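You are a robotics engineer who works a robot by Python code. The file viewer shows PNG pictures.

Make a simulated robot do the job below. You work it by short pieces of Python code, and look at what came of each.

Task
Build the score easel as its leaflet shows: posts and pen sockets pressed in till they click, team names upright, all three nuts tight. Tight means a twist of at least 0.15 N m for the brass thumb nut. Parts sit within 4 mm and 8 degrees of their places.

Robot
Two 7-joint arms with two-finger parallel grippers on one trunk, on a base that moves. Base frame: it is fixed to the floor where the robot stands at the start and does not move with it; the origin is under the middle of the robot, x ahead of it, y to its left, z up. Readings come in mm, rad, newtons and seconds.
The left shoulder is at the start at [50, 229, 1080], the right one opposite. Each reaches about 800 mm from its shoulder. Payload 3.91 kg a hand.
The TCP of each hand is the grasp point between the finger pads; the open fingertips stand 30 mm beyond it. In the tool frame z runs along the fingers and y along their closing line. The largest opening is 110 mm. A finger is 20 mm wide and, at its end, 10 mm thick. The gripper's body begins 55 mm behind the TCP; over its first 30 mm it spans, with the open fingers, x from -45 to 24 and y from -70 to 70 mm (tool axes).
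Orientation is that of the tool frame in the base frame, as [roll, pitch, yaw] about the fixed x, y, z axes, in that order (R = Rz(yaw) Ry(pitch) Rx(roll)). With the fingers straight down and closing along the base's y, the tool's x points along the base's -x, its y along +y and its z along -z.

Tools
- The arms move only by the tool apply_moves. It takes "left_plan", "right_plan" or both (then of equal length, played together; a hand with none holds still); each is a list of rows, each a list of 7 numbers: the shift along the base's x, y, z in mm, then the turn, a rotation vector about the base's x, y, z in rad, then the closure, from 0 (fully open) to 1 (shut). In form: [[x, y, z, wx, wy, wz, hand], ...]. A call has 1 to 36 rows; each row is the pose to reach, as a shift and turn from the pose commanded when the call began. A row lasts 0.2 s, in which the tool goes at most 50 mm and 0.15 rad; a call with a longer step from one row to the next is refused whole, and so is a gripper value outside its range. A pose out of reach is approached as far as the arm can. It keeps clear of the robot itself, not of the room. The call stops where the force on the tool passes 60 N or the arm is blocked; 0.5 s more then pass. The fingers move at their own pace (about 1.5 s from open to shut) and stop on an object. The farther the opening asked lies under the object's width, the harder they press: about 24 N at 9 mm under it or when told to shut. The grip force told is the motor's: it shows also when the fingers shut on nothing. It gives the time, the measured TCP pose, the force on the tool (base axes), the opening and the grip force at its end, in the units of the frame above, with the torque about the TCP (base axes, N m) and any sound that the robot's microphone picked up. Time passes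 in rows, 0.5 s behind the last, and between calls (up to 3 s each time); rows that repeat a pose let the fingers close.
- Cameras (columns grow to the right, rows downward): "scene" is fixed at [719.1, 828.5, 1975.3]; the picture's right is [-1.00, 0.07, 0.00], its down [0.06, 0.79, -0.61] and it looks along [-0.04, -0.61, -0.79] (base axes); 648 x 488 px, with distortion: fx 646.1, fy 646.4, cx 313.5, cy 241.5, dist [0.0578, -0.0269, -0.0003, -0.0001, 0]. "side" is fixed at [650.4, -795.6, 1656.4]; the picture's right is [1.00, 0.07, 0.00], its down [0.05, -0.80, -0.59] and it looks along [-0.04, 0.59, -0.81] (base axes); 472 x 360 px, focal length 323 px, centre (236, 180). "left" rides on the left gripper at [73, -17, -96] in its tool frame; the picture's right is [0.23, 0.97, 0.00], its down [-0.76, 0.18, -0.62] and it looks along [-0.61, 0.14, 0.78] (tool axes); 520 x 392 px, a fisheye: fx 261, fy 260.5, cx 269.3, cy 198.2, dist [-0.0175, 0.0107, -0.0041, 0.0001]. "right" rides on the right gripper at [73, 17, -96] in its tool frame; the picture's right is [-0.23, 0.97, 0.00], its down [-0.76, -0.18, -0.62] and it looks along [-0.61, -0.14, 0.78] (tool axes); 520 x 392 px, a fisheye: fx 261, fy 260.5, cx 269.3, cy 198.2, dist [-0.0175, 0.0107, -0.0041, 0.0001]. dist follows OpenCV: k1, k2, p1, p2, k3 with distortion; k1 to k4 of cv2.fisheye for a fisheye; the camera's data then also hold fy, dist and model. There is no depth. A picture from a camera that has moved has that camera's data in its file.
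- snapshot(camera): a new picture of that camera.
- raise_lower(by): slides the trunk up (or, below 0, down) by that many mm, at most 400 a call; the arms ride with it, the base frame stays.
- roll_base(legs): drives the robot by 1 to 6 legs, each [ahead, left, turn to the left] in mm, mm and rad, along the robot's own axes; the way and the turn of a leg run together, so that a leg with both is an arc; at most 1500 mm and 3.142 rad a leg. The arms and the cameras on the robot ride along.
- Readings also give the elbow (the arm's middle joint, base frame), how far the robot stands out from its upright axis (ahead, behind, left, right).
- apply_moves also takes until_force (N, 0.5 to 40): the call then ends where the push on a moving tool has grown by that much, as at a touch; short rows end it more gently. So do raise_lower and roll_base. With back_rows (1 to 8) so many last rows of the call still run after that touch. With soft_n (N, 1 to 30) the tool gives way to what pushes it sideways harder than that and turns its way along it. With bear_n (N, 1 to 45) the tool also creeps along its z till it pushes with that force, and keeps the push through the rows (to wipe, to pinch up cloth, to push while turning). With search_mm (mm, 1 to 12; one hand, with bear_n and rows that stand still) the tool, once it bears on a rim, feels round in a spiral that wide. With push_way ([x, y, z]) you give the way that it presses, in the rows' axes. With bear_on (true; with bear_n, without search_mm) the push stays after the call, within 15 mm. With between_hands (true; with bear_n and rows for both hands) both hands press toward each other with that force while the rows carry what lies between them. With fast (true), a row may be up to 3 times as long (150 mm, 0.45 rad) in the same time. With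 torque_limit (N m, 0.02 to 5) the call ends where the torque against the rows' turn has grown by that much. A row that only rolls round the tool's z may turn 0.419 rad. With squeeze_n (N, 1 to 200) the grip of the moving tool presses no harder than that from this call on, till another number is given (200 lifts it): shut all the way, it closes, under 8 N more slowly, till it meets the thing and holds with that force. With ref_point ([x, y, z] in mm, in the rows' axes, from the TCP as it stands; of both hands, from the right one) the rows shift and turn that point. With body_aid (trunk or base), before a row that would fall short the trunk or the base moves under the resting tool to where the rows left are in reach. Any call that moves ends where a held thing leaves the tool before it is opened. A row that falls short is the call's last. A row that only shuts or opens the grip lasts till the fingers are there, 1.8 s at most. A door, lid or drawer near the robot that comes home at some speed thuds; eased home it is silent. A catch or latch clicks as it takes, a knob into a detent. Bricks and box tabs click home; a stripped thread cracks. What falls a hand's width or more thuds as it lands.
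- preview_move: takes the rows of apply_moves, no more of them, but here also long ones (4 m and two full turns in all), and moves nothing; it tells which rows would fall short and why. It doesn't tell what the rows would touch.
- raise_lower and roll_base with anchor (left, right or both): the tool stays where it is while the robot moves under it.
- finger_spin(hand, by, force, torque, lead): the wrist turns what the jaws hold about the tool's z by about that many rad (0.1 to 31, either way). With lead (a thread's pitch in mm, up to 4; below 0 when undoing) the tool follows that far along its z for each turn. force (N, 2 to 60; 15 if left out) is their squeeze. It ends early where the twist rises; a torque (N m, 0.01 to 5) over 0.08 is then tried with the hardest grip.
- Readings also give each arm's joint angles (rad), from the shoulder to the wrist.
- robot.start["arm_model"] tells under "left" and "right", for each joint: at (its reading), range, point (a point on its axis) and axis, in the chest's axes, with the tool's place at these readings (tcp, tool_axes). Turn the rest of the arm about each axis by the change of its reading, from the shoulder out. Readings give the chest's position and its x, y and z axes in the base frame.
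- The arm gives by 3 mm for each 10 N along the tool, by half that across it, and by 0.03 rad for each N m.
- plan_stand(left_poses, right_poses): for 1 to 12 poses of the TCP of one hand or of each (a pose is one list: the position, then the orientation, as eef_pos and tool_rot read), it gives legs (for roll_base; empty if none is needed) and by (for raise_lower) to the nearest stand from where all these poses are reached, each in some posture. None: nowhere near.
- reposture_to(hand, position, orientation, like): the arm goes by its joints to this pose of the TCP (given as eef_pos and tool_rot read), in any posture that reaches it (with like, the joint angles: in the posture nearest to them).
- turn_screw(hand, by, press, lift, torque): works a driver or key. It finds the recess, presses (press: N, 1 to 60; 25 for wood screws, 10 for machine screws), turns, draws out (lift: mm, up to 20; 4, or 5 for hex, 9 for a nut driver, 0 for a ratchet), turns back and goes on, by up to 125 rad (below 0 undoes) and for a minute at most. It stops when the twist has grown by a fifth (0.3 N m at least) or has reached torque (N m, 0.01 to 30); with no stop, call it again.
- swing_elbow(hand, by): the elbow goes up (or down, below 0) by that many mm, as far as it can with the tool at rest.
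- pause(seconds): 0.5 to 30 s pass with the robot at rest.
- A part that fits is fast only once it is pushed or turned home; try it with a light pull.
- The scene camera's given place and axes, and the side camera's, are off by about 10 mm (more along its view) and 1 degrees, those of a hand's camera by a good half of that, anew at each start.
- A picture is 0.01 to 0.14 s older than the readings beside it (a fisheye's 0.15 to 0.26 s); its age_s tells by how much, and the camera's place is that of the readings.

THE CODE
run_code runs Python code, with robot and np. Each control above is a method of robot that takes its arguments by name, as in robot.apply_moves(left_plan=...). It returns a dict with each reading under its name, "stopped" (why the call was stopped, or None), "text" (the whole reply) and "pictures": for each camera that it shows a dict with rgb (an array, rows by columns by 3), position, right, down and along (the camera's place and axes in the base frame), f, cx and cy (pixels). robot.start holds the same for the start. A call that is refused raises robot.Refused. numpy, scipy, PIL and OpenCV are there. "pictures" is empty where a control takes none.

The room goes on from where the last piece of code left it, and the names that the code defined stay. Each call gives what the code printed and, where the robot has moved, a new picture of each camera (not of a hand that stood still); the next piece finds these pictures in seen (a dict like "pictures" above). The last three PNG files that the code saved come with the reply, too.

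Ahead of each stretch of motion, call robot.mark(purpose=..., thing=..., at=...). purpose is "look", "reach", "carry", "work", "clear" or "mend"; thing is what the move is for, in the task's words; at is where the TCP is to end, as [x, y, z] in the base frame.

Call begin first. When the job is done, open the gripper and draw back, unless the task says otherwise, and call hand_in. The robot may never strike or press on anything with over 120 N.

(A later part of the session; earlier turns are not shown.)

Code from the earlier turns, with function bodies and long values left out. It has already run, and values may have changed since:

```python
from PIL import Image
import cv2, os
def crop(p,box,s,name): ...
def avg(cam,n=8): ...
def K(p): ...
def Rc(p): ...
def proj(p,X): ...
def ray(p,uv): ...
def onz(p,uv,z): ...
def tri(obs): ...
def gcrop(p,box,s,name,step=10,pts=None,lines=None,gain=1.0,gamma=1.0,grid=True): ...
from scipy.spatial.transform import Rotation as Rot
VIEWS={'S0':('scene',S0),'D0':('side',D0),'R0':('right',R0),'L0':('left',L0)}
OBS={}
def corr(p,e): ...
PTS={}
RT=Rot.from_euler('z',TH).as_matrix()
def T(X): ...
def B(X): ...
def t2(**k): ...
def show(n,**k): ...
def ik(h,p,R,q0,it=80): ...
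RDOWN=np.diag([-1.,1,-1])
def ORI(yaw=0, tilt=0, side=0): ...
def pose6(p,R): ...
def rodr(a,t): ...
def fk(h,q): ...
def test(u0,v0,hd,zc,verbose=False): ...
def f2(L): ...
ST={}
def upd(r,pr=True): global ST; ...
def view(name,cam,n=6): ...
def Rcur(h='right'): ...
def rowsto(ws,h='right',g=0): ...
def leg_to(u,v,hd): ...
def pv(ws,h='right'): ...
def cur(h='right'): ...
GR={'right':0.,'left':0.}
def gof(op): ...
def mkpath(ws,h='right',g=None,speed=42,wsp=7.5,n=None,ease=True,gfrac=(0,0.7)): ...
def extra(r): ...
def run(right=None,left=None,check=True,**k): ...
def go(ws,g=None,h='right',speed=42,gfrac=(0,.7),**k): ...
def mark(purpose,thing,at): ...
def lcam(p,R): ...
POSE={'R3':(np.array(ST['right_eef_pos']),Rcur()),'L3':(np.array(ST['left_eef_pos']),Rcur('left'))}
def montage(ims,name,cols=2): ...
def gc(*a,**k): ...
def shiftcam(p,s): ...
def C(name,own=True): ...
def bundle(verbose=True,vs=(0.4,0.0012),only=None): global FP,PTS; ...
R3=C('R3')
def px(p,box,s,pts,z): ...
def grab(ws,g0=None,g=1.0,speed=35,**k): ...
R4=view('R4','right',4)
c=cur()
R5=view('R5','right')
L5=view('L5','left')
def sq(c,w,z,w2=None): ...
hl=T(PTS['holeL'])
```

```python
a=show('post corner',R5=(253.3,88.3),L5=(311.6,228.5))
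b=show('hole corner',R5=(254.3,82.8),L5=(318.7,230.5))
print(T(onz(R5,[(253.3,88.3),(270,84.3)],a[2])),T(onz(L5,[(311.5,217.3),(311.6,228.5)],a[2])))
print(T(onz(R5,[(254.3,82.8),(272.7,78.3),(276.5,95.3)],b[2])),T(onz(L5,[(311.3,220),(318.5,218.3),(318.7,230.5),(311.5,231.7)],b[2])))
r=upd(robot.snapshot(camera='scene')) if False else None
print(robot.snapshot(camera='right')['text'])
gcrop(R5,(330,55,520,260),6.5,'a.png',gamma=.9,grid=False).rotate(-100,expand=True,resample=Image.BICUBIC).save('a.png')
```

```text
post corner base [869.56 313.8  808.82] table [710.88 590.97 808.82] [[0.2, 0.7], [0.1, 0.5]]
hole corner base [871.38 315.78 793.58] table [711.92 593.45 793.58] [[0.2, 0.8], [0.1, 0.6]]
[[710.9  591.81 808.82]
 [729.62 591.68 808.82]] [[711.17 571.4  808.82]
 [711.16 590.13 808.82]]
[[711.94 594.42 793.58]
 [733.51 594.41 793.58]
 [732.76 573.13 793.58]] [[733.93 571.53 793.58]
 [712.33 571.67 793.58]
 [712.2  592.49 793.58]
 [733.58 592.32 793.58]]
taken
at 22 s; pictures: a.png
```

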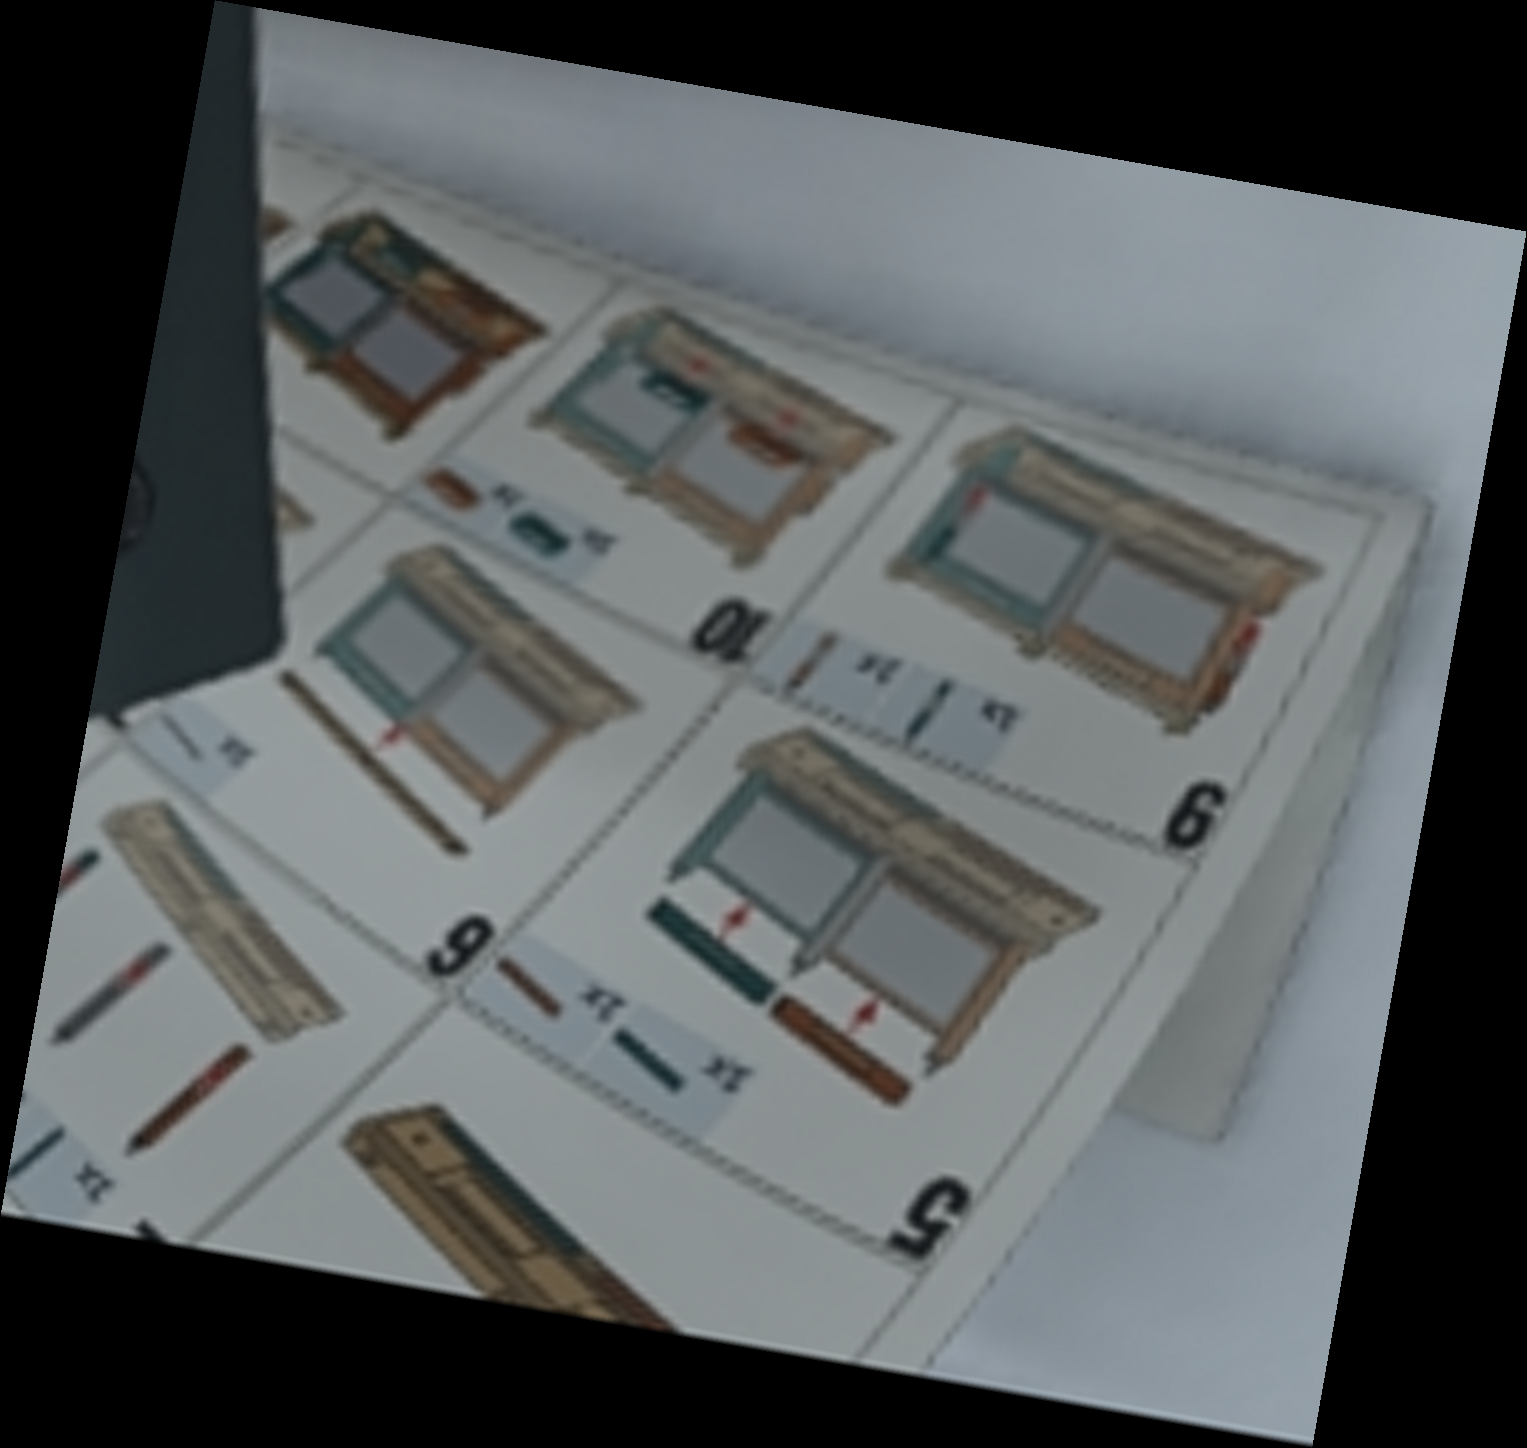

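```python
def totool(Xt,pose=None):
    p,R=pose if pose is not None else (np.array(ST['right_eef_pos']),Rcur()); return R.T@(B(Xt)-p)
def fromtool(x,pose=None):
    p,R=pose if pose is not None else (np.array(ST['right_eef_pos']),Rcur()); return T(p+np.array(x,float)@R.T)
def rel(steps,g=None,**k):
    # steps: cumulative (du,dv,dz[,dyaw deg[,rot about u, rot about v]]) from the commanded pose
    g=GR['right'] if g is None else g; rows=[]
    for i,s in enumerate(steps):
        s=np.r_[s,np.zeros(6-len(s))]
        rows.append(list(map(float,np.r_[B(s[:3]),B(np.radians([s[4],s[5],s[3]])),g[i] if hasattr(g,'__len__') else g])))
    return run(rows,**k)
tip=totool([720.3,582.35,808.8]); print(tip)
r=rel([(1.6,.9,-5,.2),(2.5,1.3,-11,.3)])
print(fromtool(tip))
R6=view('R6','right',4); L6=view('L6','left',4)
montage([gc(R6,(240,65,290,115),12,gamma=.75),gc(L6,(290,200,340,250),12,gamma=.75)],'a.png')
```

```text
[  0.21   1.17 184.  ]
t 22.6 | R [724.28 583.17 982.9  -89.86  -0.06  -0.26] F [-0.67  0.39 -1.6 ] M [ 0.01  0.04 -0.05] open 19.7 grip 24.2
   >> right joints allow a turn about the tool's z of: [2.967, -2.793]
[724.61 583.56 798.9 ]
at 23 s; pictures: scene, right, side, a.png
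```

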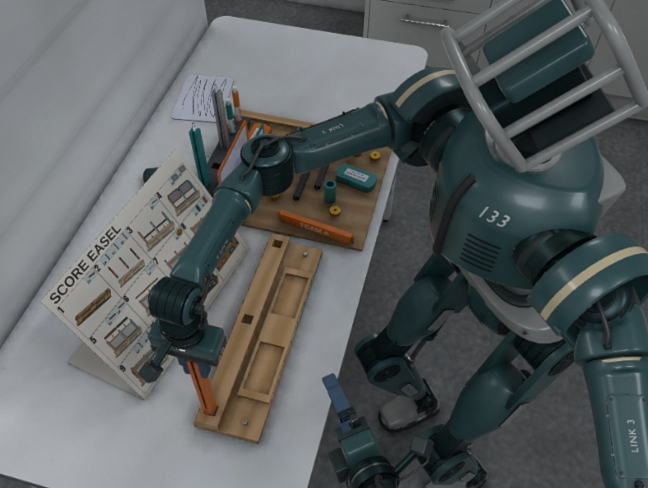

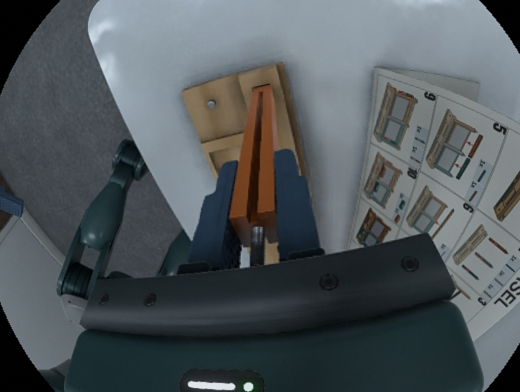

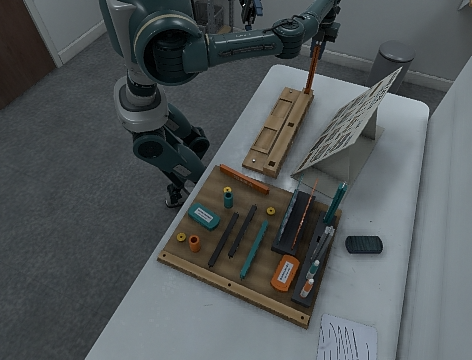

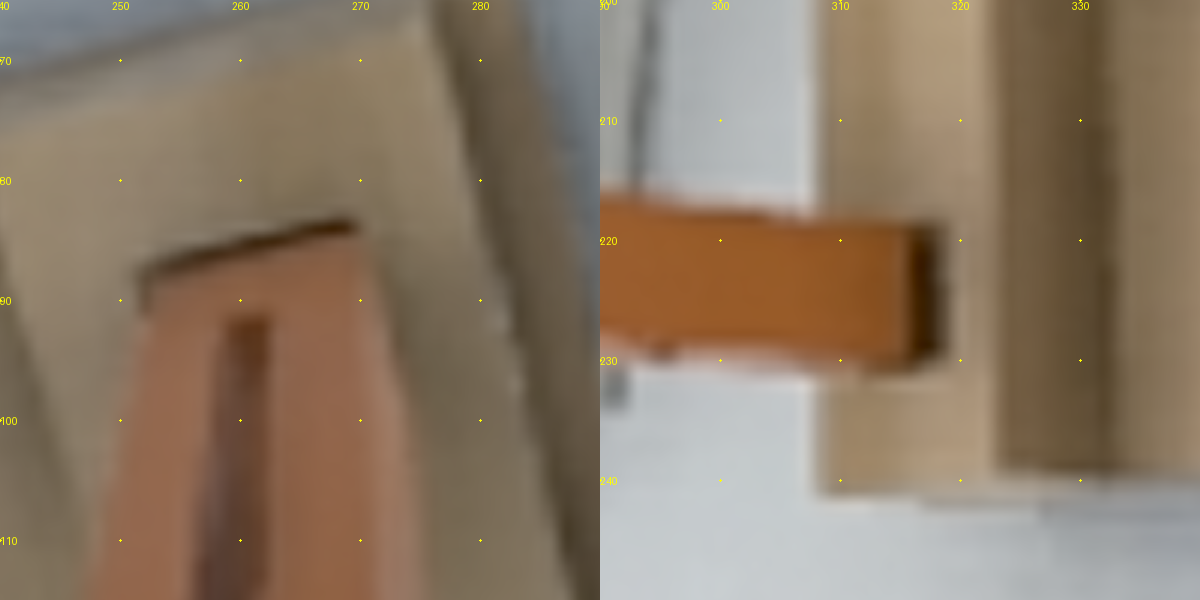

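```python
mark('work','orange post',(722.5,583.2,952))
r=rel([(-1.7,0,-1),(-1.7,0,-4)]+[(-1.7,0,-z) for z in range(8,41,4)],until_force=8)
print(fromtool(tip))
```

```text
t 25.1 | R [722.11 583.87 957.9  -89.86   0.06  -0.03] F [ 0.16 -0.15 -2.5 ] M [-0.09 -0.04 -0.01] open 19.7 grip 23.9
   >> right joints allow a turn about the tool's z of: [2.967, -2.793] | heard: snap | stopped in row 10 (right hand): the force on the tool changed by as much as was asked; the commanded pose now lies on the row's line, as far along as the tool got
[723.17 583.9  773.9 ]
at 25 s; pictures: scene, right, side
```

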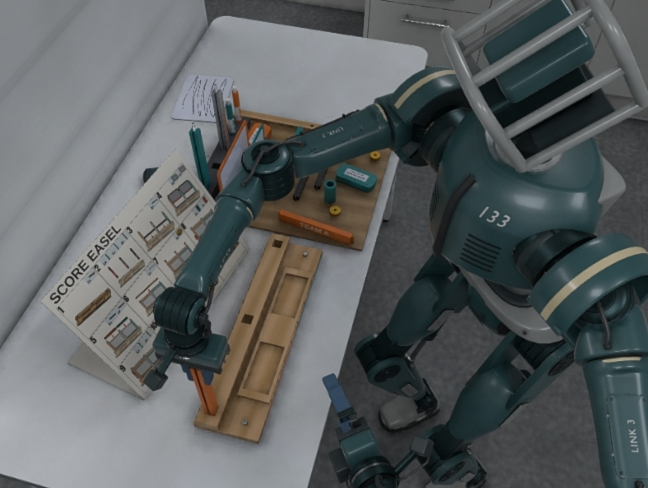

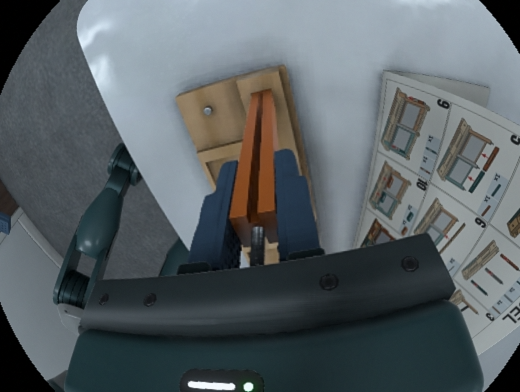

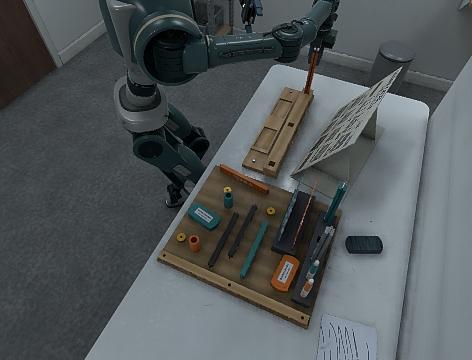

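```python
r=rel([(0,0,-z) for z in (2,4,6,8)],until_force=14)
print(fromtool(tip))
f0=r['right_ft_force'][2]
r=rel([(0,0,z) for z in (1.5,3,4,5,6,7,8)],until_force=float(np.clip(f0+5,3,30)))
print(fromtool(tip))
```

```text
t 26.2 | R [722.2  583.91 957.9  -89.86   0.06  -0.09] F [-1.86 -1.63 11.7 ] M [-0.29  0.04  0.  ] open 19.7 grip 23.8
   >> right joints allow a turn about the tool's z of: [2.967, -2.793]
[723.08 583.94 773.9 ]
t 27.8 | R [722.43 583.88 957.9  -89.86   0.06  -0.09] F [-2.31 -1.26  0.5 ] M [-0.05 -0.08 -0.05] open 19.7 grip 24.1
   >> right joints allow a turn about the tool's z of: [2.967, -2.793]
[723.31 583.91 773.9 ]
at 28 s; pictures: scene, side
```

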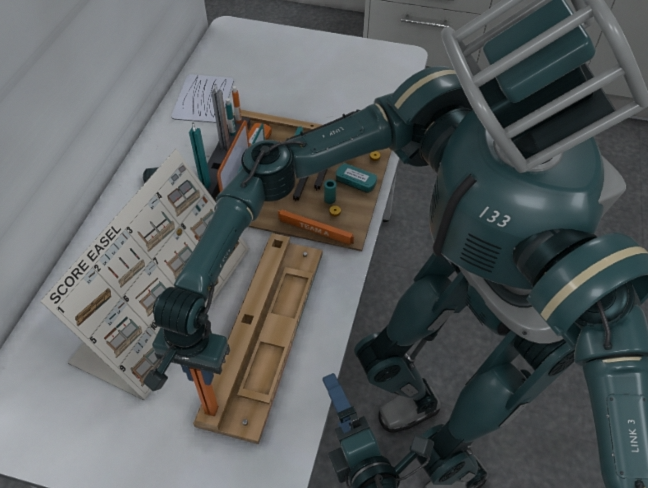

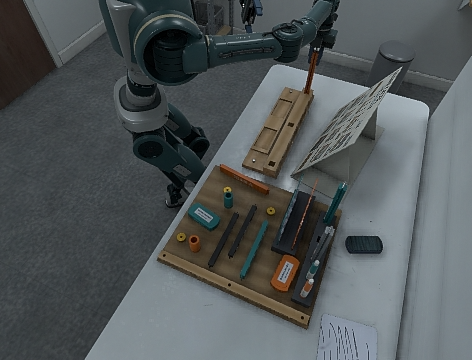

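```python
r=rel([(0,0,z) for z in (1.5,3,4)],until_force=4.5)
print(fromtool(tip))
```

```text
t 28.9 | R [723.45 582.23 959.1  -89.98   0.06  -0.03] F [-1.42  0.98 -1.1 ] M [-0.04  0.01 -0.11] open 19.7 grip 24.1
   >> right joints allow a turn about the tool's z of: [2.967, -2.793] | stopped in row 3 (right hand): the force on the tool changed by as much as was asked; the commanded pose now lies on the row's line, as far along as the tool got
[724.51 582.26 775.1 ]
at 29 s; pictures: scene, side
```

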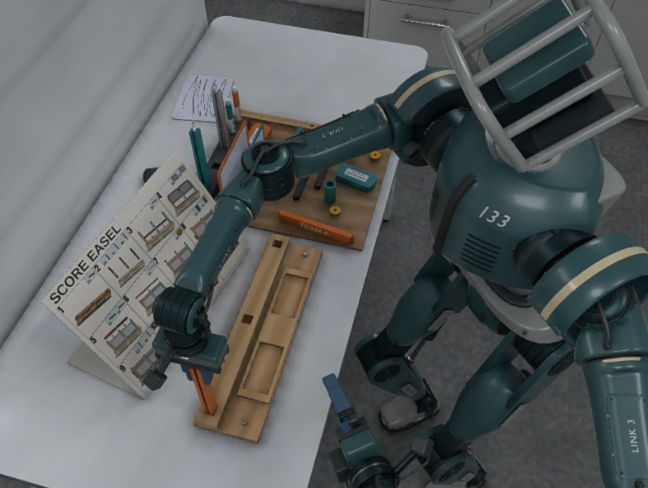

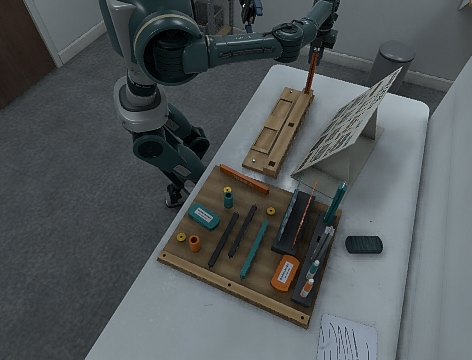

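```python
R7=view('R7','right',4); L7=view('L7','left',6)
def shift(a,b,box):
    x0,y0,x1,y1=box; A=cv2.cvtColor(a['f32'],cv2.COLOR_RGB2GRAY); Bq=cv2.cvtColor(b['f32'],cv2.COLOR_RGB2GRAY)
    W=np.float32([[1,0,x0],[0,1,y0]])
    cc,W=cv2.findTransformECC(A[y0:y1,x0:x1].copy(),Bq,W,cv2.MOTION_TRANSLATION,(3,100,1e-6),None,1)
    return np.round([W[0,2]-x0,W[1,2]-y0,cc],2)
for nm,bx in dict(pegL=(338,210,356,231),endL=(318,232,345,246),holeM=(304,108,320,128),holeR=(300,38,318,56),leaf=(230,150,280,210)).items(): print(nm,shift(L6,L7,bx))
print('R top',shift(R6,R7,(225,195,275,235)))
montage([gc(R7,(240,65,290,115),12,gamma=.75),gc(L7,(290,200,340,250),12,gamma=.75)],'a.png')
```

```text
pegL [-0.32  0.53  0.98]
endL [-0.17  0.09  0.99]
holeM [0.02 0.29 0.99]
holeR [0.1  0.19 0.99]
leaf [0.19 0.11 0.97]
R top [-0.01  0.05  1.  ]
at 29 s; pictures: a.png
```

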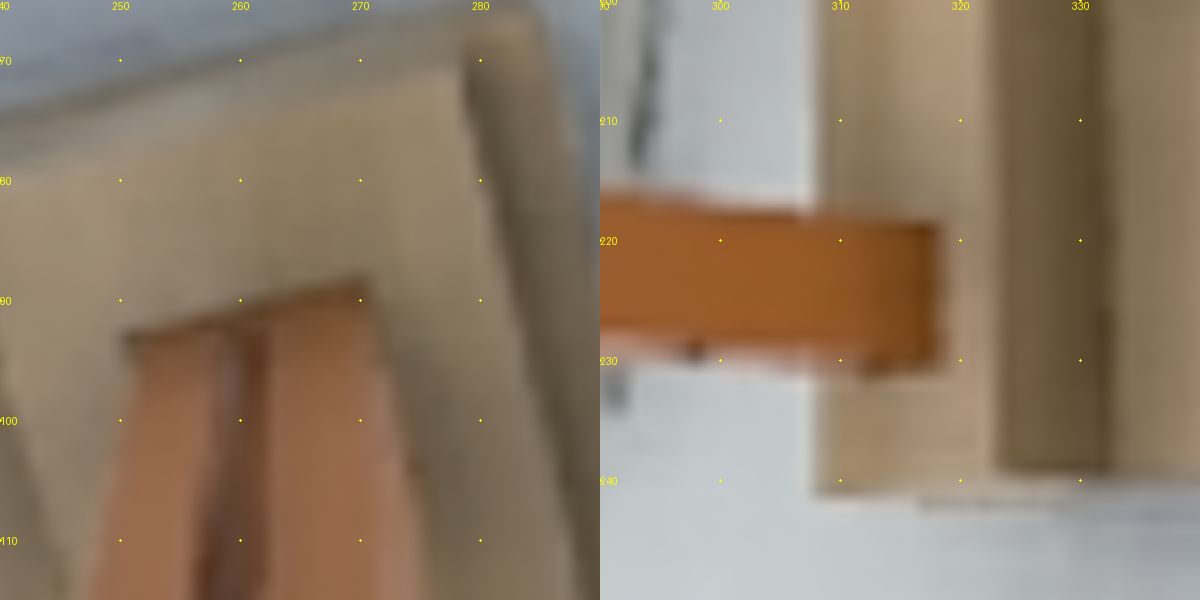

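```python
for v in('R3','R4','R5'):
    p,R=POSE[v]; q=VIEWS[v][1]; print(v,R.T@(q['position']-p))
mark('clear','orange post',(723,582,1040))
c=cur()
rows=[[0,0,-1.5,0,0,0,1],[0,0,-1.5,0,0,0,gof(40)]]
r=run(rows)
c=cur()
mark('reach','grey post',(950.6,-109.4,946))
r=go([(c[0],c[1],1020,-90),(735,530,1055,-90),(780,250,1060,-90),(885,0,1045,-90),(950.6,-109.4,1025,-90)],g=gof(50))
print(r['right_joint angles'])
R8=view('R8','right',4);POSE['R8']=(np.array(ST['right_eef_pos']),Rcur())
gcrop(R8,(170,0,370,250),5,'a.png',gamma=.75,pts=np.array(list(PTS.values())))
```

```text
R3 [ 72.38  17.08 -96.27]
R4 [ 71.84  16.65 -95.89]
R5 [ 70.24  17.43 -95.58]
t 29.6 | R [722.87 583.83 956.1  -90.09   0.06  -0.03] F [ 0.44 -0.05  0.8 ] M [ 0.02 -0.06  0.02] open 40.0 grip 0.1
   >> right joints allow a turn about the tool's z of: [2.967, -2.793]
t 34.5 | R [ 950.75 -112.59 1025.4   -89.8    -0.34   -0.26] F [ 0.37 -0.72 -0.1 ] M [0.04 0.01 0.02] open 50.0 grip 0.0
   >> right joints allow a turn about the tool's z of: [4.363, -1.571]
[1.494, 1.614, -1.356, 1.049, -1.632, 1.696, -1.41]
at 34 s; pictures: scene, right, side, a.png
```

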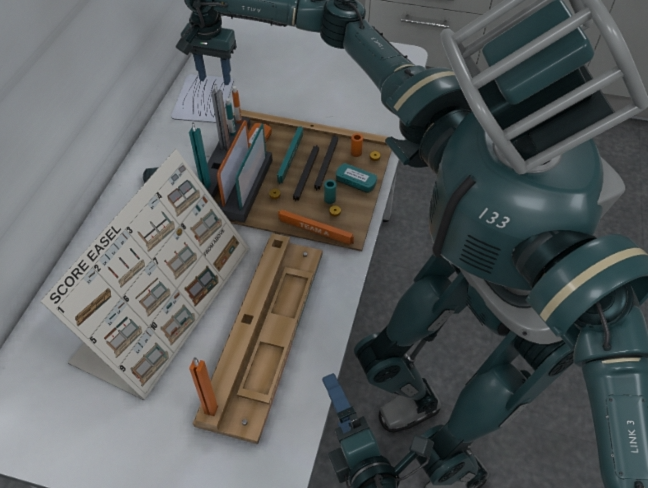

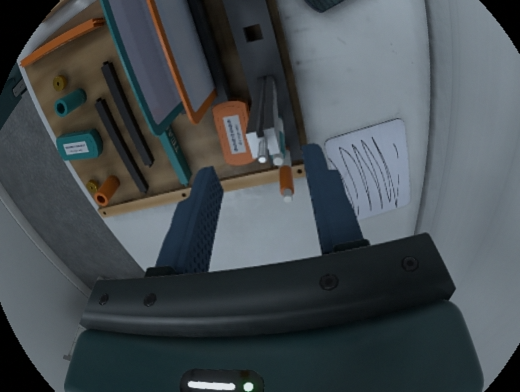

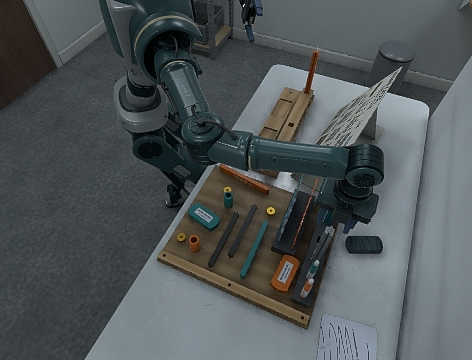

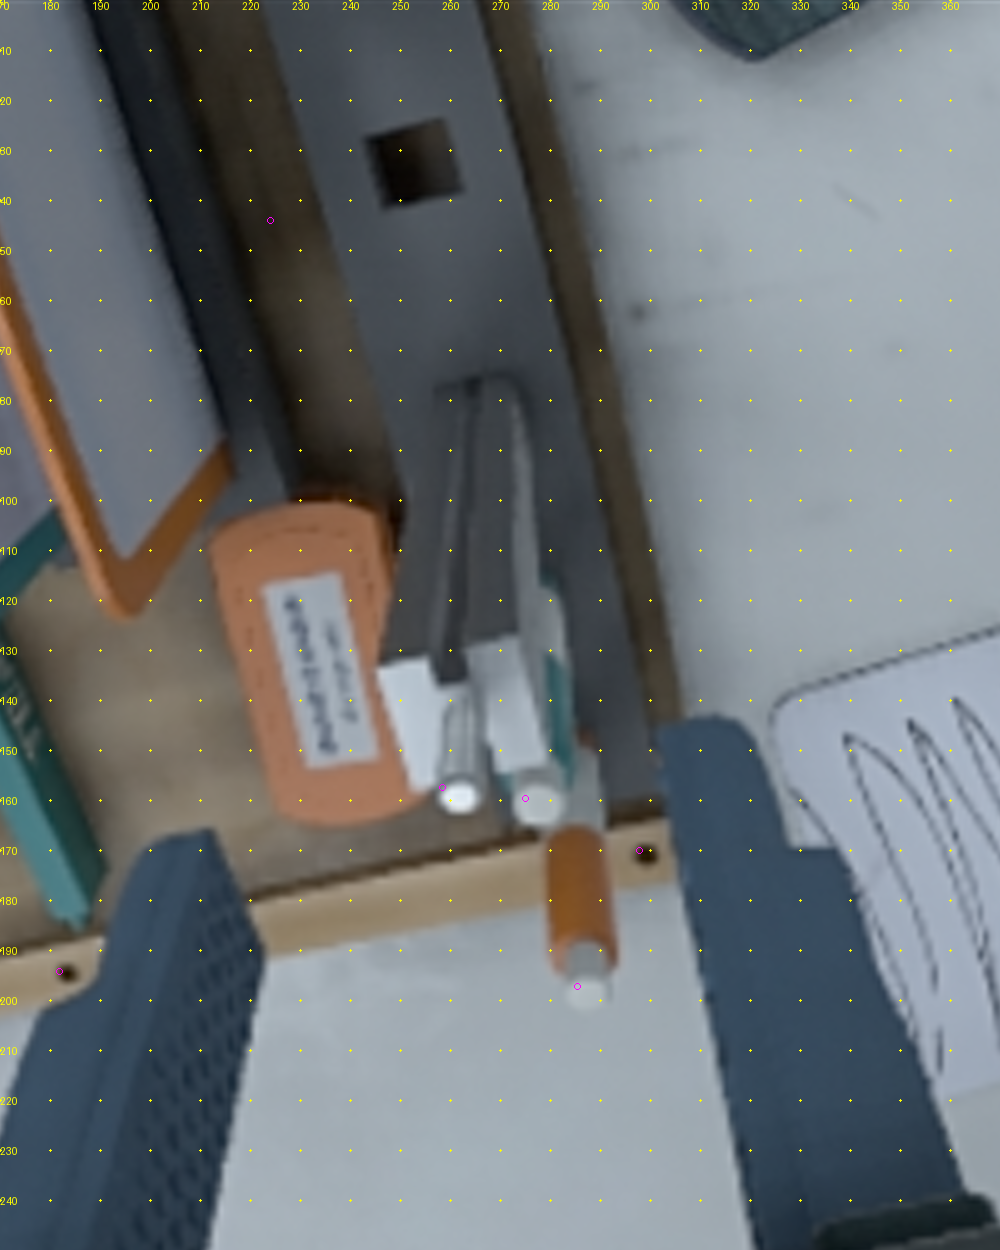

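```python
print('R8',T(VIEWS['R8'][1]['position']), 'end of move',T(ST['pictures']['right']['position']) if 'right' in ST['pictures'] else None, T(seen['right']['position']))
for i in range(4):
    r=robot.snapshot(camera='right'); p=r['pictures']['right']; p['f32']=p['rgb'].astype(np.float32)
    print(list(r.keys()),T(p['position']),p['along'].round(4).tolist(),p['age_s'],shift(VIEWS['R8'][1],p,(240,120,300,200)))
p=dict(ST['pictures']['right']); p['f32']=p['rgb'].astype(np.float32); print(shift(VIEWS['R8'][1],p,(240,120,300,200)))
print(Rcur().T@(p['position']-np.array(ST['right_eef_pos'])))
r=robot.preview_move(right_plan=[[0,0,0,0,0,0,GR['right']]]); print(r.keys())
```

```text
R8 [ 968.62  -40.29 1121.9 ] end of move None [ 968.62  -40.29 1121.9 ]
['stopped', 'text', 'taken', 'pictures'] [ 968.62  -40.29 1121.9 ] [-0.3401, -0.5181, -0.7848] 0.215 [0. 0. 1.]
['stopped', 'text', 'taken', 'pictures'] [ 968.62  -40.29 1121.9 ] [-0.3401, -0.5181, -0.7848] 0.215 [ 0. -0.  1.]
['stopped', 'text', 'taken', 'pictures'] [ 968.62  -40.29 1121.9 ] [-0.3401, -0.5181, -0.7848] 0.215 [ 0. -0.  1.]
['stopped', 'text', 'taken', 'pictures'] [ 968.62  -40.29 1121.9 ] [-0.3401, -0.5181, -0.7848] 0.215 [-0.  0.  1.]
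Traceback (most recent call last):
  File "code31", line 6, in <module>
    p=dict(ST['pictures']['right']); p['f32']=p['rgb'].astype(np.float32); print(shift(VIEWS['R8'][1],p,(240,120,300,200)))
           ~~~~~~~~~~~~~~^^^^^^^^^
KeyError: 'right'
at 34 s; pictures: none, as the robot has not moved
```

```python
from scipy import ndimage as ndi
def blob(p,uv,rad,dark=True,srch=3):
    G=cv2.cvtColor(p['f32'],cv2.COLOR_RGB2GRAY); s=4; w=int(rad+srch+2); u0,v0=int(round(uv[0])),int(round(uv[1]))
    M=np.float32([[s,0,-(u0-w)*s],[0,s,-(v0-w)*s]]); A=cv2.warpAffine(G,M,(2*w*s+1,2*w*s+1),flags=cv2.INTER_CUBIC,borderMode=cv2.BORDER_REPLICATE)
    if not dark: A=-A
    yy,xx=np.mgrid[:A.shape[0],:A.shape[1]]/s; xx=xx+u0-w; yy=yy+v0-w
    Sm=cv2.GaussianBlur(A,(0,0),rad*s*.4); Sm[np.hypot(xx-uv[0],yy-uv[1])>srch]=1e9
    i=np.unravel_index(Sm.argmin(),A.shape); cu,cv_=xx[i],yy[i]
    for _ in range(3):
        d=np.hypot(xx-cu,yy-cv_); lo=np.median(A[d<rad*.5]); hi=np.median(A[(d>rad+.8)&(d<rad+1.8)])
        m=(A<(lo+hi)/2)&(d<rad+1.8); lab,n=ndi.label(m); k=lab[np.unravel_index((d+1e3*(~m)).argmin(),d.shape)]; m=lab==k
        cu,cv_=xx[m].mean(),yy[m].mean()
    return (float(cu),float(cv_))
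RAD=dict(nut1=2.7,nut2=2.7,nut3=2.7,sockO=9,sockT=9,cap1=3.7,cap2=3.7,cap3=3.7,holeR=12,holeM=12,holeL=12)
def auto(v,names):
    p=C(v); o={}
    for n in names:
        uv=proj(p,PTS[n])[0]; rad=RAD[n]*p['f']/np.linalg.norm(PTS[n]-p['position'])
        o[n]=blob(p,uv,rad); print(v,n,np.round(o[n],1),np.array(o[n])-uv)
    OBS.setdefault(v,{}).update(o)
auto('R8',['nut1','nut2','sockO','sockT','cap1','cap2','cap3'])
OBS['R8'].update(studG=(262,159.2),penT=(277.4,160.6),penO=(287.4,198.6))
auto('R4',['nut2','sockT','sockO']); OBS['R4'].update(studT=(150+115/4,346/4))
OBS['R5']=dict(pegL=(215.5,99.3))
bundle(vs=(0.8,0.002))
pS=robot.start; Rs=Rot.from_euler('xyz',pS['right_tool_rot']).as_matrix()
MOUNT=(Rs.T@(pS['pictures']['right']['position']-pS['right_eef_pos']),Rc(pS['pictures']['right'])@Rs); print(MOUNT[0],MOUNT[1].round(4).tolist())
```

```text
R8 nut1 [ 91.3 187.4] [1.85 0.42]
R8 nut2 [57.6 83.4] [1.98 0.56]
R8 sockO [100.5 198.8] [1.58 0.4 ]
R8 sockT [ 60.3 107.9] [2.   0.57]
R8 cap1 [104.1 212.6] [1.23 0.13]
R8 cap2 [183.5 194.6] [1.49 0.42]
R8 cap3 [299.2 170.9] [1.32 0.88]
R4 nut2 [ 43.3 140.8] [ 0.57 -0.68]
R4 sockT [ 49.1 174.4] [ 0.43 -0.87]
R4 sockO [103.2 259. ] [-0.17 -0.95]
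scene [ 4.56 -0.79  6.57] [-0.13, -0.16, 0.48] sd [3.67 4.14 2.85]
side [2.42 0.37 0.86] [-0.36, 0.47, -0.43] sd [2.65 2.06 1.89]
right [ 5.62 -3.97 -6.59] [-0.3, -0.26, 0.78] sd [0.29 0.53 0.99]
left [ 5.72 -0.18  7.3 ] [0.01, -0.24, -0.38] sd [0.43 0.56 0.89]
stands {0: ([1.9, 0.5], -0.16), 1: ([1.1, 1.9], -0.07)} FP [ 9.73  1.21 29.07]
cap1 [ 551.1  -263.46  769.16] [1.06 1.03 1.25]
cap2 [ 758.69 -264.42  769.15] [0.91 0.99 1.25]
cap3 [ 967.07 -265.01  769.16] [0.88 1.07 1.26]
holeL [723.37 582.47 792.88] [0.9  0.81 0.97]
holeM [722.92 374.25 792.92] [0.71 0.71 0.97]
holeR [722.01 166.37 792.9 ] [0.64 0.69 0.97]
nut1 [ 568.39 -194.1   773.69] [0.94 0.94 1.12]
nut2 [622.71  16.41 773.68] [0.71 0.73 1.09]
nut3 [781.69   0.75 773.69] [0.74 0.77 1.11]
pegL [657.13 582.75 776.96] [0.83 0.76 0.96]
pegR [656.05 166.57 776.99] [0.66 0.7  0.96]
penO [ 950.68 -214.5   897.43] [0.79 0.99 1.22]
penT [ 950.51 -164.34  897.44] [0.75 0.88 1.22]
sockO [ 620.57 -202.78  815.1 ] [0.88 0.88 1.09]
sockT [646.76 -25.81 815.01] [0.71 0.72 1.06]
studG [ 950.99 -110.61  985.35] [0.67 0.76 1.07]
studO [951.31 -39.92 985.36] [0.62 0.67 1.06]
studT [951.19  30.56 985.26] [0.57 0.61 1.06]
trayc [534.78 106.72 754.15] [0.79 0.81 1.25]
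S0 rms 0.10 [] 
D0 rms 0.16 [] 
R0 rms 0.14 [] (array([ 0.13, -0.22, -0.07]), array([0.04, 0.06, 0.07]))
L0 rms 0.16 [] (array([-0.22, -0.15,  0.51]), array([0.02, 0.07, 0.  ]))
R1 rms 0.21 [] (array([ 0.25,  0.03, -0.21]), array([-0.05,  0.07,  0.  ]))
L1 rms 0.05 [] (array([-0.25,  0.05, -0.01]), array([-0.01, -0.04, -0.01]))
R2 rms 0.16 [] (array([-0.48,  0.08, -0.43]), array([ 0.02, -0.06,  0.09]))
R3 rms 0.18 [] (array([0.68, 0.36, 0.69]), array([ 0.02, -0.04,  0.03]))
L3 rms 0.21 [] (array([ 0.47,  0.67, -0.08]), array([-0.04, -0.05, -0.  ]))
R8 rms 0.10 [] (array([-0.91, -0.29, -0.77]), array([ 0.08, -0.13, -0.02]))
R4 rms 0.08 [] (array([ 0.35, -0.12, -0.37]), array([-0.08,  0.07, -0.12]))
R5 rms 0.06 [] (array([-0.1 ,  0.46,  0.16]), array([-0.06, -0.01, -0.02]))
fingR3 rms 0.22 [] 
fingL3 rms 0.37 [] 
[ 71.39  16.8  -97.55] [[-0.2269, 0.9739, 0.0005], [-0.7606, -0.1769, -0.6246], [-0.6083, -0.1421, 0.7809]]
at 34 s; pictures: none, as the robot has not moved
```

```python
def setmount():
    global CAMT
    q=C('R3',own=False); p,R=POSE['R3']; CAMT=(R.T@(q['position']-p),Rc(q)@R)
setmount(); print(CAMT[0])
def tpose(q):
    R=Rc(q).T@CAMT[1]; return q['position']-R@CAMT[0],R
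def tcur(q):
    p,R=tpose(q); y,t,s=Rot.from_matrix(RT.T@R@RDOWN.T).as_euler('ZYX',degrees=True); return np.r_[T(p),y,-t,s]
R8=C('R8'); c=cur(); tc=tcur(R8); print(c,tc)
s=T(onz(R8,[(262,159.2)],985.3))[0]; print(s, T(onz(R8,[(245.2,133.4),(273.6,127)],963.5)))
d=s[:2]-tc[:2]; print(d)
mark('reach','grey post',(c[0]+d[0],c[1]+d[1],946))
r=grab([(c[0]+d[0],c[1]+d[1],1000,-90),(c[0]+d[0],c[1]+d[1],946,-90)],g0=gof(44))
R9=view('R9','right',3); print(tcur(R9))
gcrop(R9,(200,60,320,270),4,'a.png',gamma=.75)
```

```text
[ 78.14  24.19 -98.96]
[ 950.75 -112.59 1025.4   -89.8    -0.34   -0.26] [ 950.15 -111.08 1025.65  -89.96   -0.42   -0.42]
[ 951.02 -110.62  985.3 ] [[ 941.4  -100.21  963.5 ]
 [ 961.06 -100.27  963.5 ]]
[0.87 0.46]
t 36.5 | R [ 951.14 -111.6   945.5   -90.03    0.29   -0.15] F [ 1.08 -0.04 -0.8 ] M [-0.04  0.01 -0.01] open 19.9 grip 24.4
   >> right joints allow a turn about the tool's z of: [4.363, -1.571]
[ 951.66 -110.49  947.55  -90.11    0.37   -0.2 ]
at 37 s; pictures: scene, right, side, a.png
```

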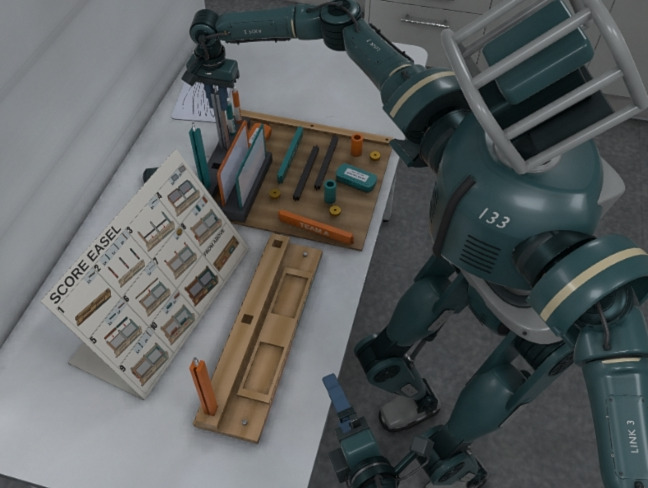

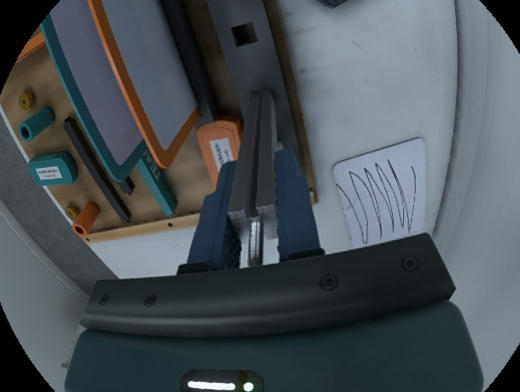

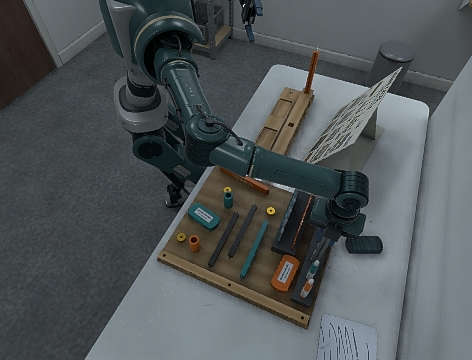

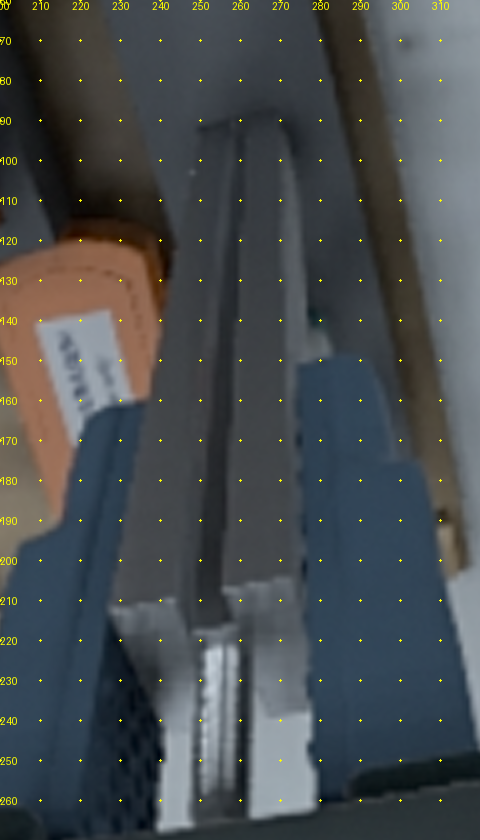

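```python
c=cur(); hm=T(PTS['holeM'])
mark('carry','grey post',(hm[0],hm[1],958))
r=go([(c[0],c[1],990,-90),(c[0],c[1],1085,-90),(885,-60,1118,-90),(790,80,1108,-90),(728,310,1050,-90),(hm[0],hm[1],1005,-90),(hm[0],hm[1],986,-90)],speed=40)
R10=view('R10','right',4); L10=view('L10','left',4); print(tcur(R10))
montage([gc(R10,(240,60,290,110),12,gamma=.7,lines=sq(hm,21.4,hm[2])),gc(L10,(285,95,335,145),12,gamma=.75,lines=sq(hm,21.4,hm[2]))],'a.png')
```

```text
t 41.1 | R [721.4  375.71 987.4  -89.98   0.23   0.26] F [ 1.19  0.54 -0.6 ] M [-0.    0.03 -0.01] open 19.9 grip 24.4
   >> right joints allow a turn about the tool's z of: [2.793, -3.142]
[721.08 376.16 985.91 -90.08   0.18   0.15]
at 41 s; pictures: scene, right, side, a.png
```

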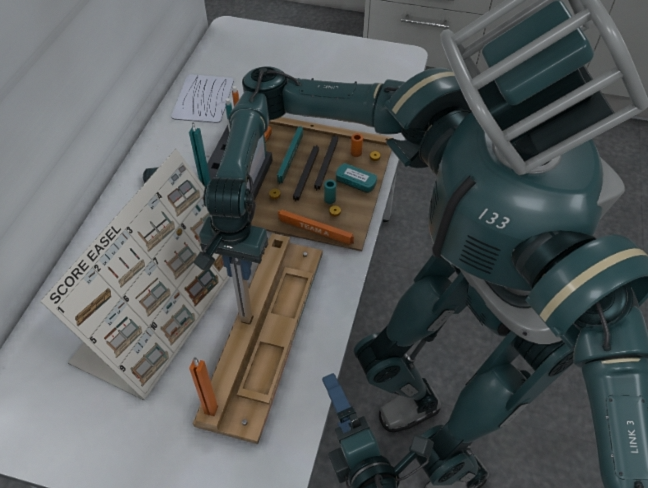

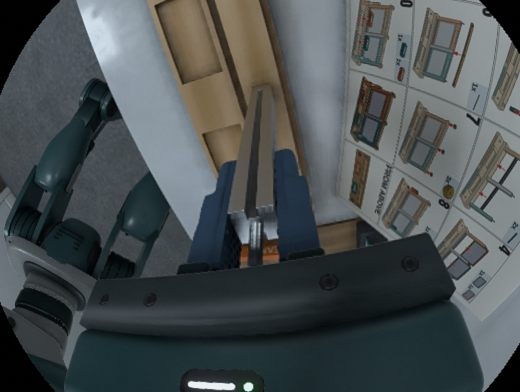

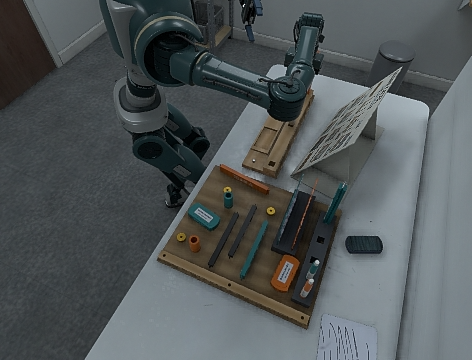

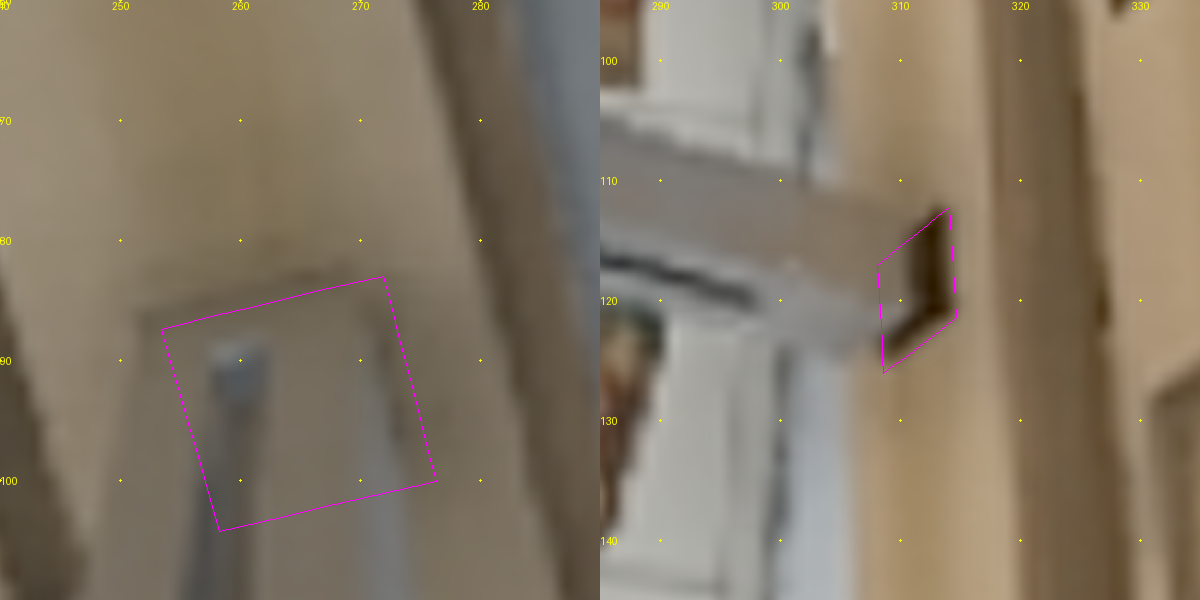

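```python
def stretch(p,lo,hi):
    q=dict(p); q['f32']=(p['f32']-lo)*255/(hi-lo); return q
tc=tcur(R10); zb=tc[2]-184
print(zb,T(onz(R10,[(251.8,86.3),(269,82.3)],zb)))
show('post corner',R10=(251.8,86.3),L10=(310.9,119.8))
print(T(onz(L10,[(310.9,119.8),(310.5,113)],zb)), T(onz(L10,[(314,112),(314.5,121.5),(308.8,125.6)],hm[2])))
# base features for a check of this view
print('recess corner from L1',T(onz(C('L1'),[(948/5,163/5),(853/5,261/5),(821/5,43/5),(731/5,148/5)],778)))
montage([gc(stretch(R10,50,150),(240,70,280,110),15),gc(R10,(170,0,290,170),5,gamma=.7,lines=[(B([702,300,hm[2]]),B([702,500,hm[2]])),(B([743.5,300,hm[2]]),B([743.5,500,hm[2]]))])],'a.png')
```

```text
801.9088818974408 [[711.86 388.89 801.91]
 [731.08 388.66 801.91]]
post corner base [800.31 122.18 802.76] table [710.98 387.22 802.76] [[-0.4, 1.8], [0.0, 1.1]]
[[711.97 384.07 801.91]
 [711.92 368.44 801.91]] [[712.49 362.77 792.92]
 [712.98 384.62 792.92]
 [733.   383.99 792.92]]
recess corner from L1 [[630.39 410.1  778.  ]
 [683.19 409.82 778.  ]
 [630.21 337.87 778.  ]
 [683.75 338.81 778.  ]]
at 41 s; pictures: a.png
```

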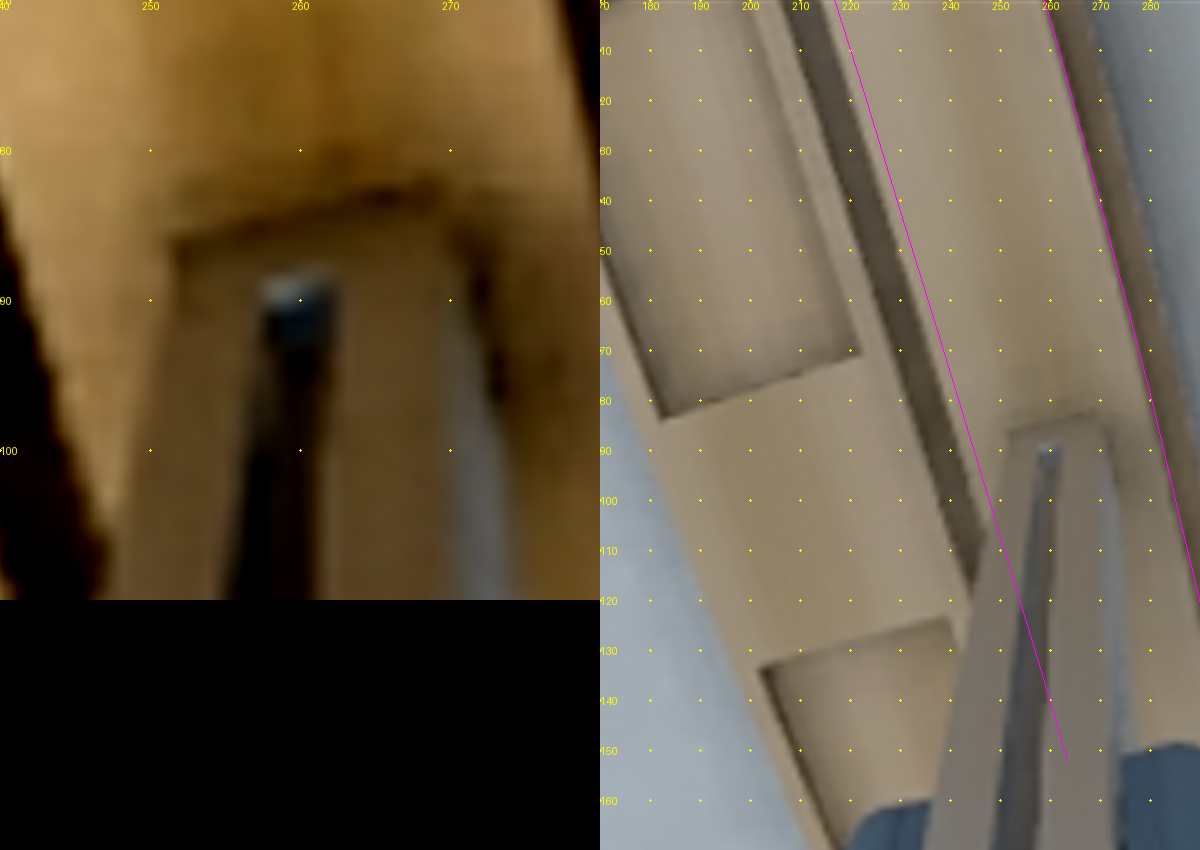

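```python
rc=T(onz(R10,[(182.3,83.8),(222.3,70.8),(201.8,133.5),(239.7,123.3)],777)); print(rc,rc[:,1].mean())
def edge(p,A,Bq,n=12,w=3.0,sign=0,z=None):
    # subpixel edge near the projected 3-D line A-B (table frame); returns pixels
    X=B(np.linspace(A,Bq,n)); uv=proj(p,X); tg=np.gradient(uv,axis=0); tg/=np.linalg.norm(tg,axis=1)[:,None]; nr=np.c_[-tg[:,1],tg[:,0]]
    s=np.arange(-w-1,w+1.01,.1); out=[]
    for q,t,m in zip(uv,tg,nr):
        prof=0
        for a in (-1,0,1):
            pts=q+a*t+s[:,None]*m
            prof=prof+np.stack([ndi.map_coordinates(p['f32'][...,c],[pts[:,1],pts[:,0]],order=3,mode='nearest') for c in range(3)],1)
        g=ndi.gaussian_filter1d(prof,4,axis=0,order=1); g=np.linalg.norm(g,axis=1) if sign==0 else sign*g.sum(1)
        g[np.abs(s)>w]=-1e9; out.append(q+s[g.argmax()]*m)
    return np.array(out)
for u in (701,743):
    e=edge(R10,(u,400,hm[2]),(u,470,hm[2]),6,2.5); print(T(onz(R10,e,hm[2]))[:,0])
    e=edge(C('R5'),(u,565,hm[2]),(u,600,hm[2]),4,2.5); print(T(onz(C('R5'),e,hm[2]))[:,0],T(onz(C('R5'),[(254.3,82.8),(272.7,78.3)],hm[2]))[:,0])
```

```text
[[628.74 411.93 777.  ]
 [680.9  411.62 777.  ]
 [628.59 340.13 777.  ]
 [681.05 339.95 777.  ]] 375.9045494490922
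[698.98 699.12 699.14 698.95 699.29 699.09]
[698.   700.65 700.42 700.88] [711.38 733.01]
[742.89 742.68 742.89 742.79 743.   743.1 ]
[743.82 743.69 744.03 743.79] [711.38 733.01]
at 41 s; pictures: none, as the robot has not moved
```

```python
mark('work','grey post',(722,373,958))
dx,dy=-0.4,-3.0
r=rel([(dx,dy,-1),(dx,dy,-3)]+[(dx,dy,-z) for z in range(7,45,4)],until_force=14)
```

```text
t 44.0 | R [722.34 372.54 958.1  -89.86  -0.06   0.02] F [-1.76 -0.42  0.8 ] M [ 0.04  0.24 -0.04] open 19.9 grip 23.6
   >> right joints allow a turn about the tool's z of: [2.793, -3.142] | heard: snap | stopped in row 12 (right hand): the force on the tool changed by as much as was asked; the commanded pose now lies on the row's line, as far along as the tool got
at 44 s; pictures: scene, right, side
```

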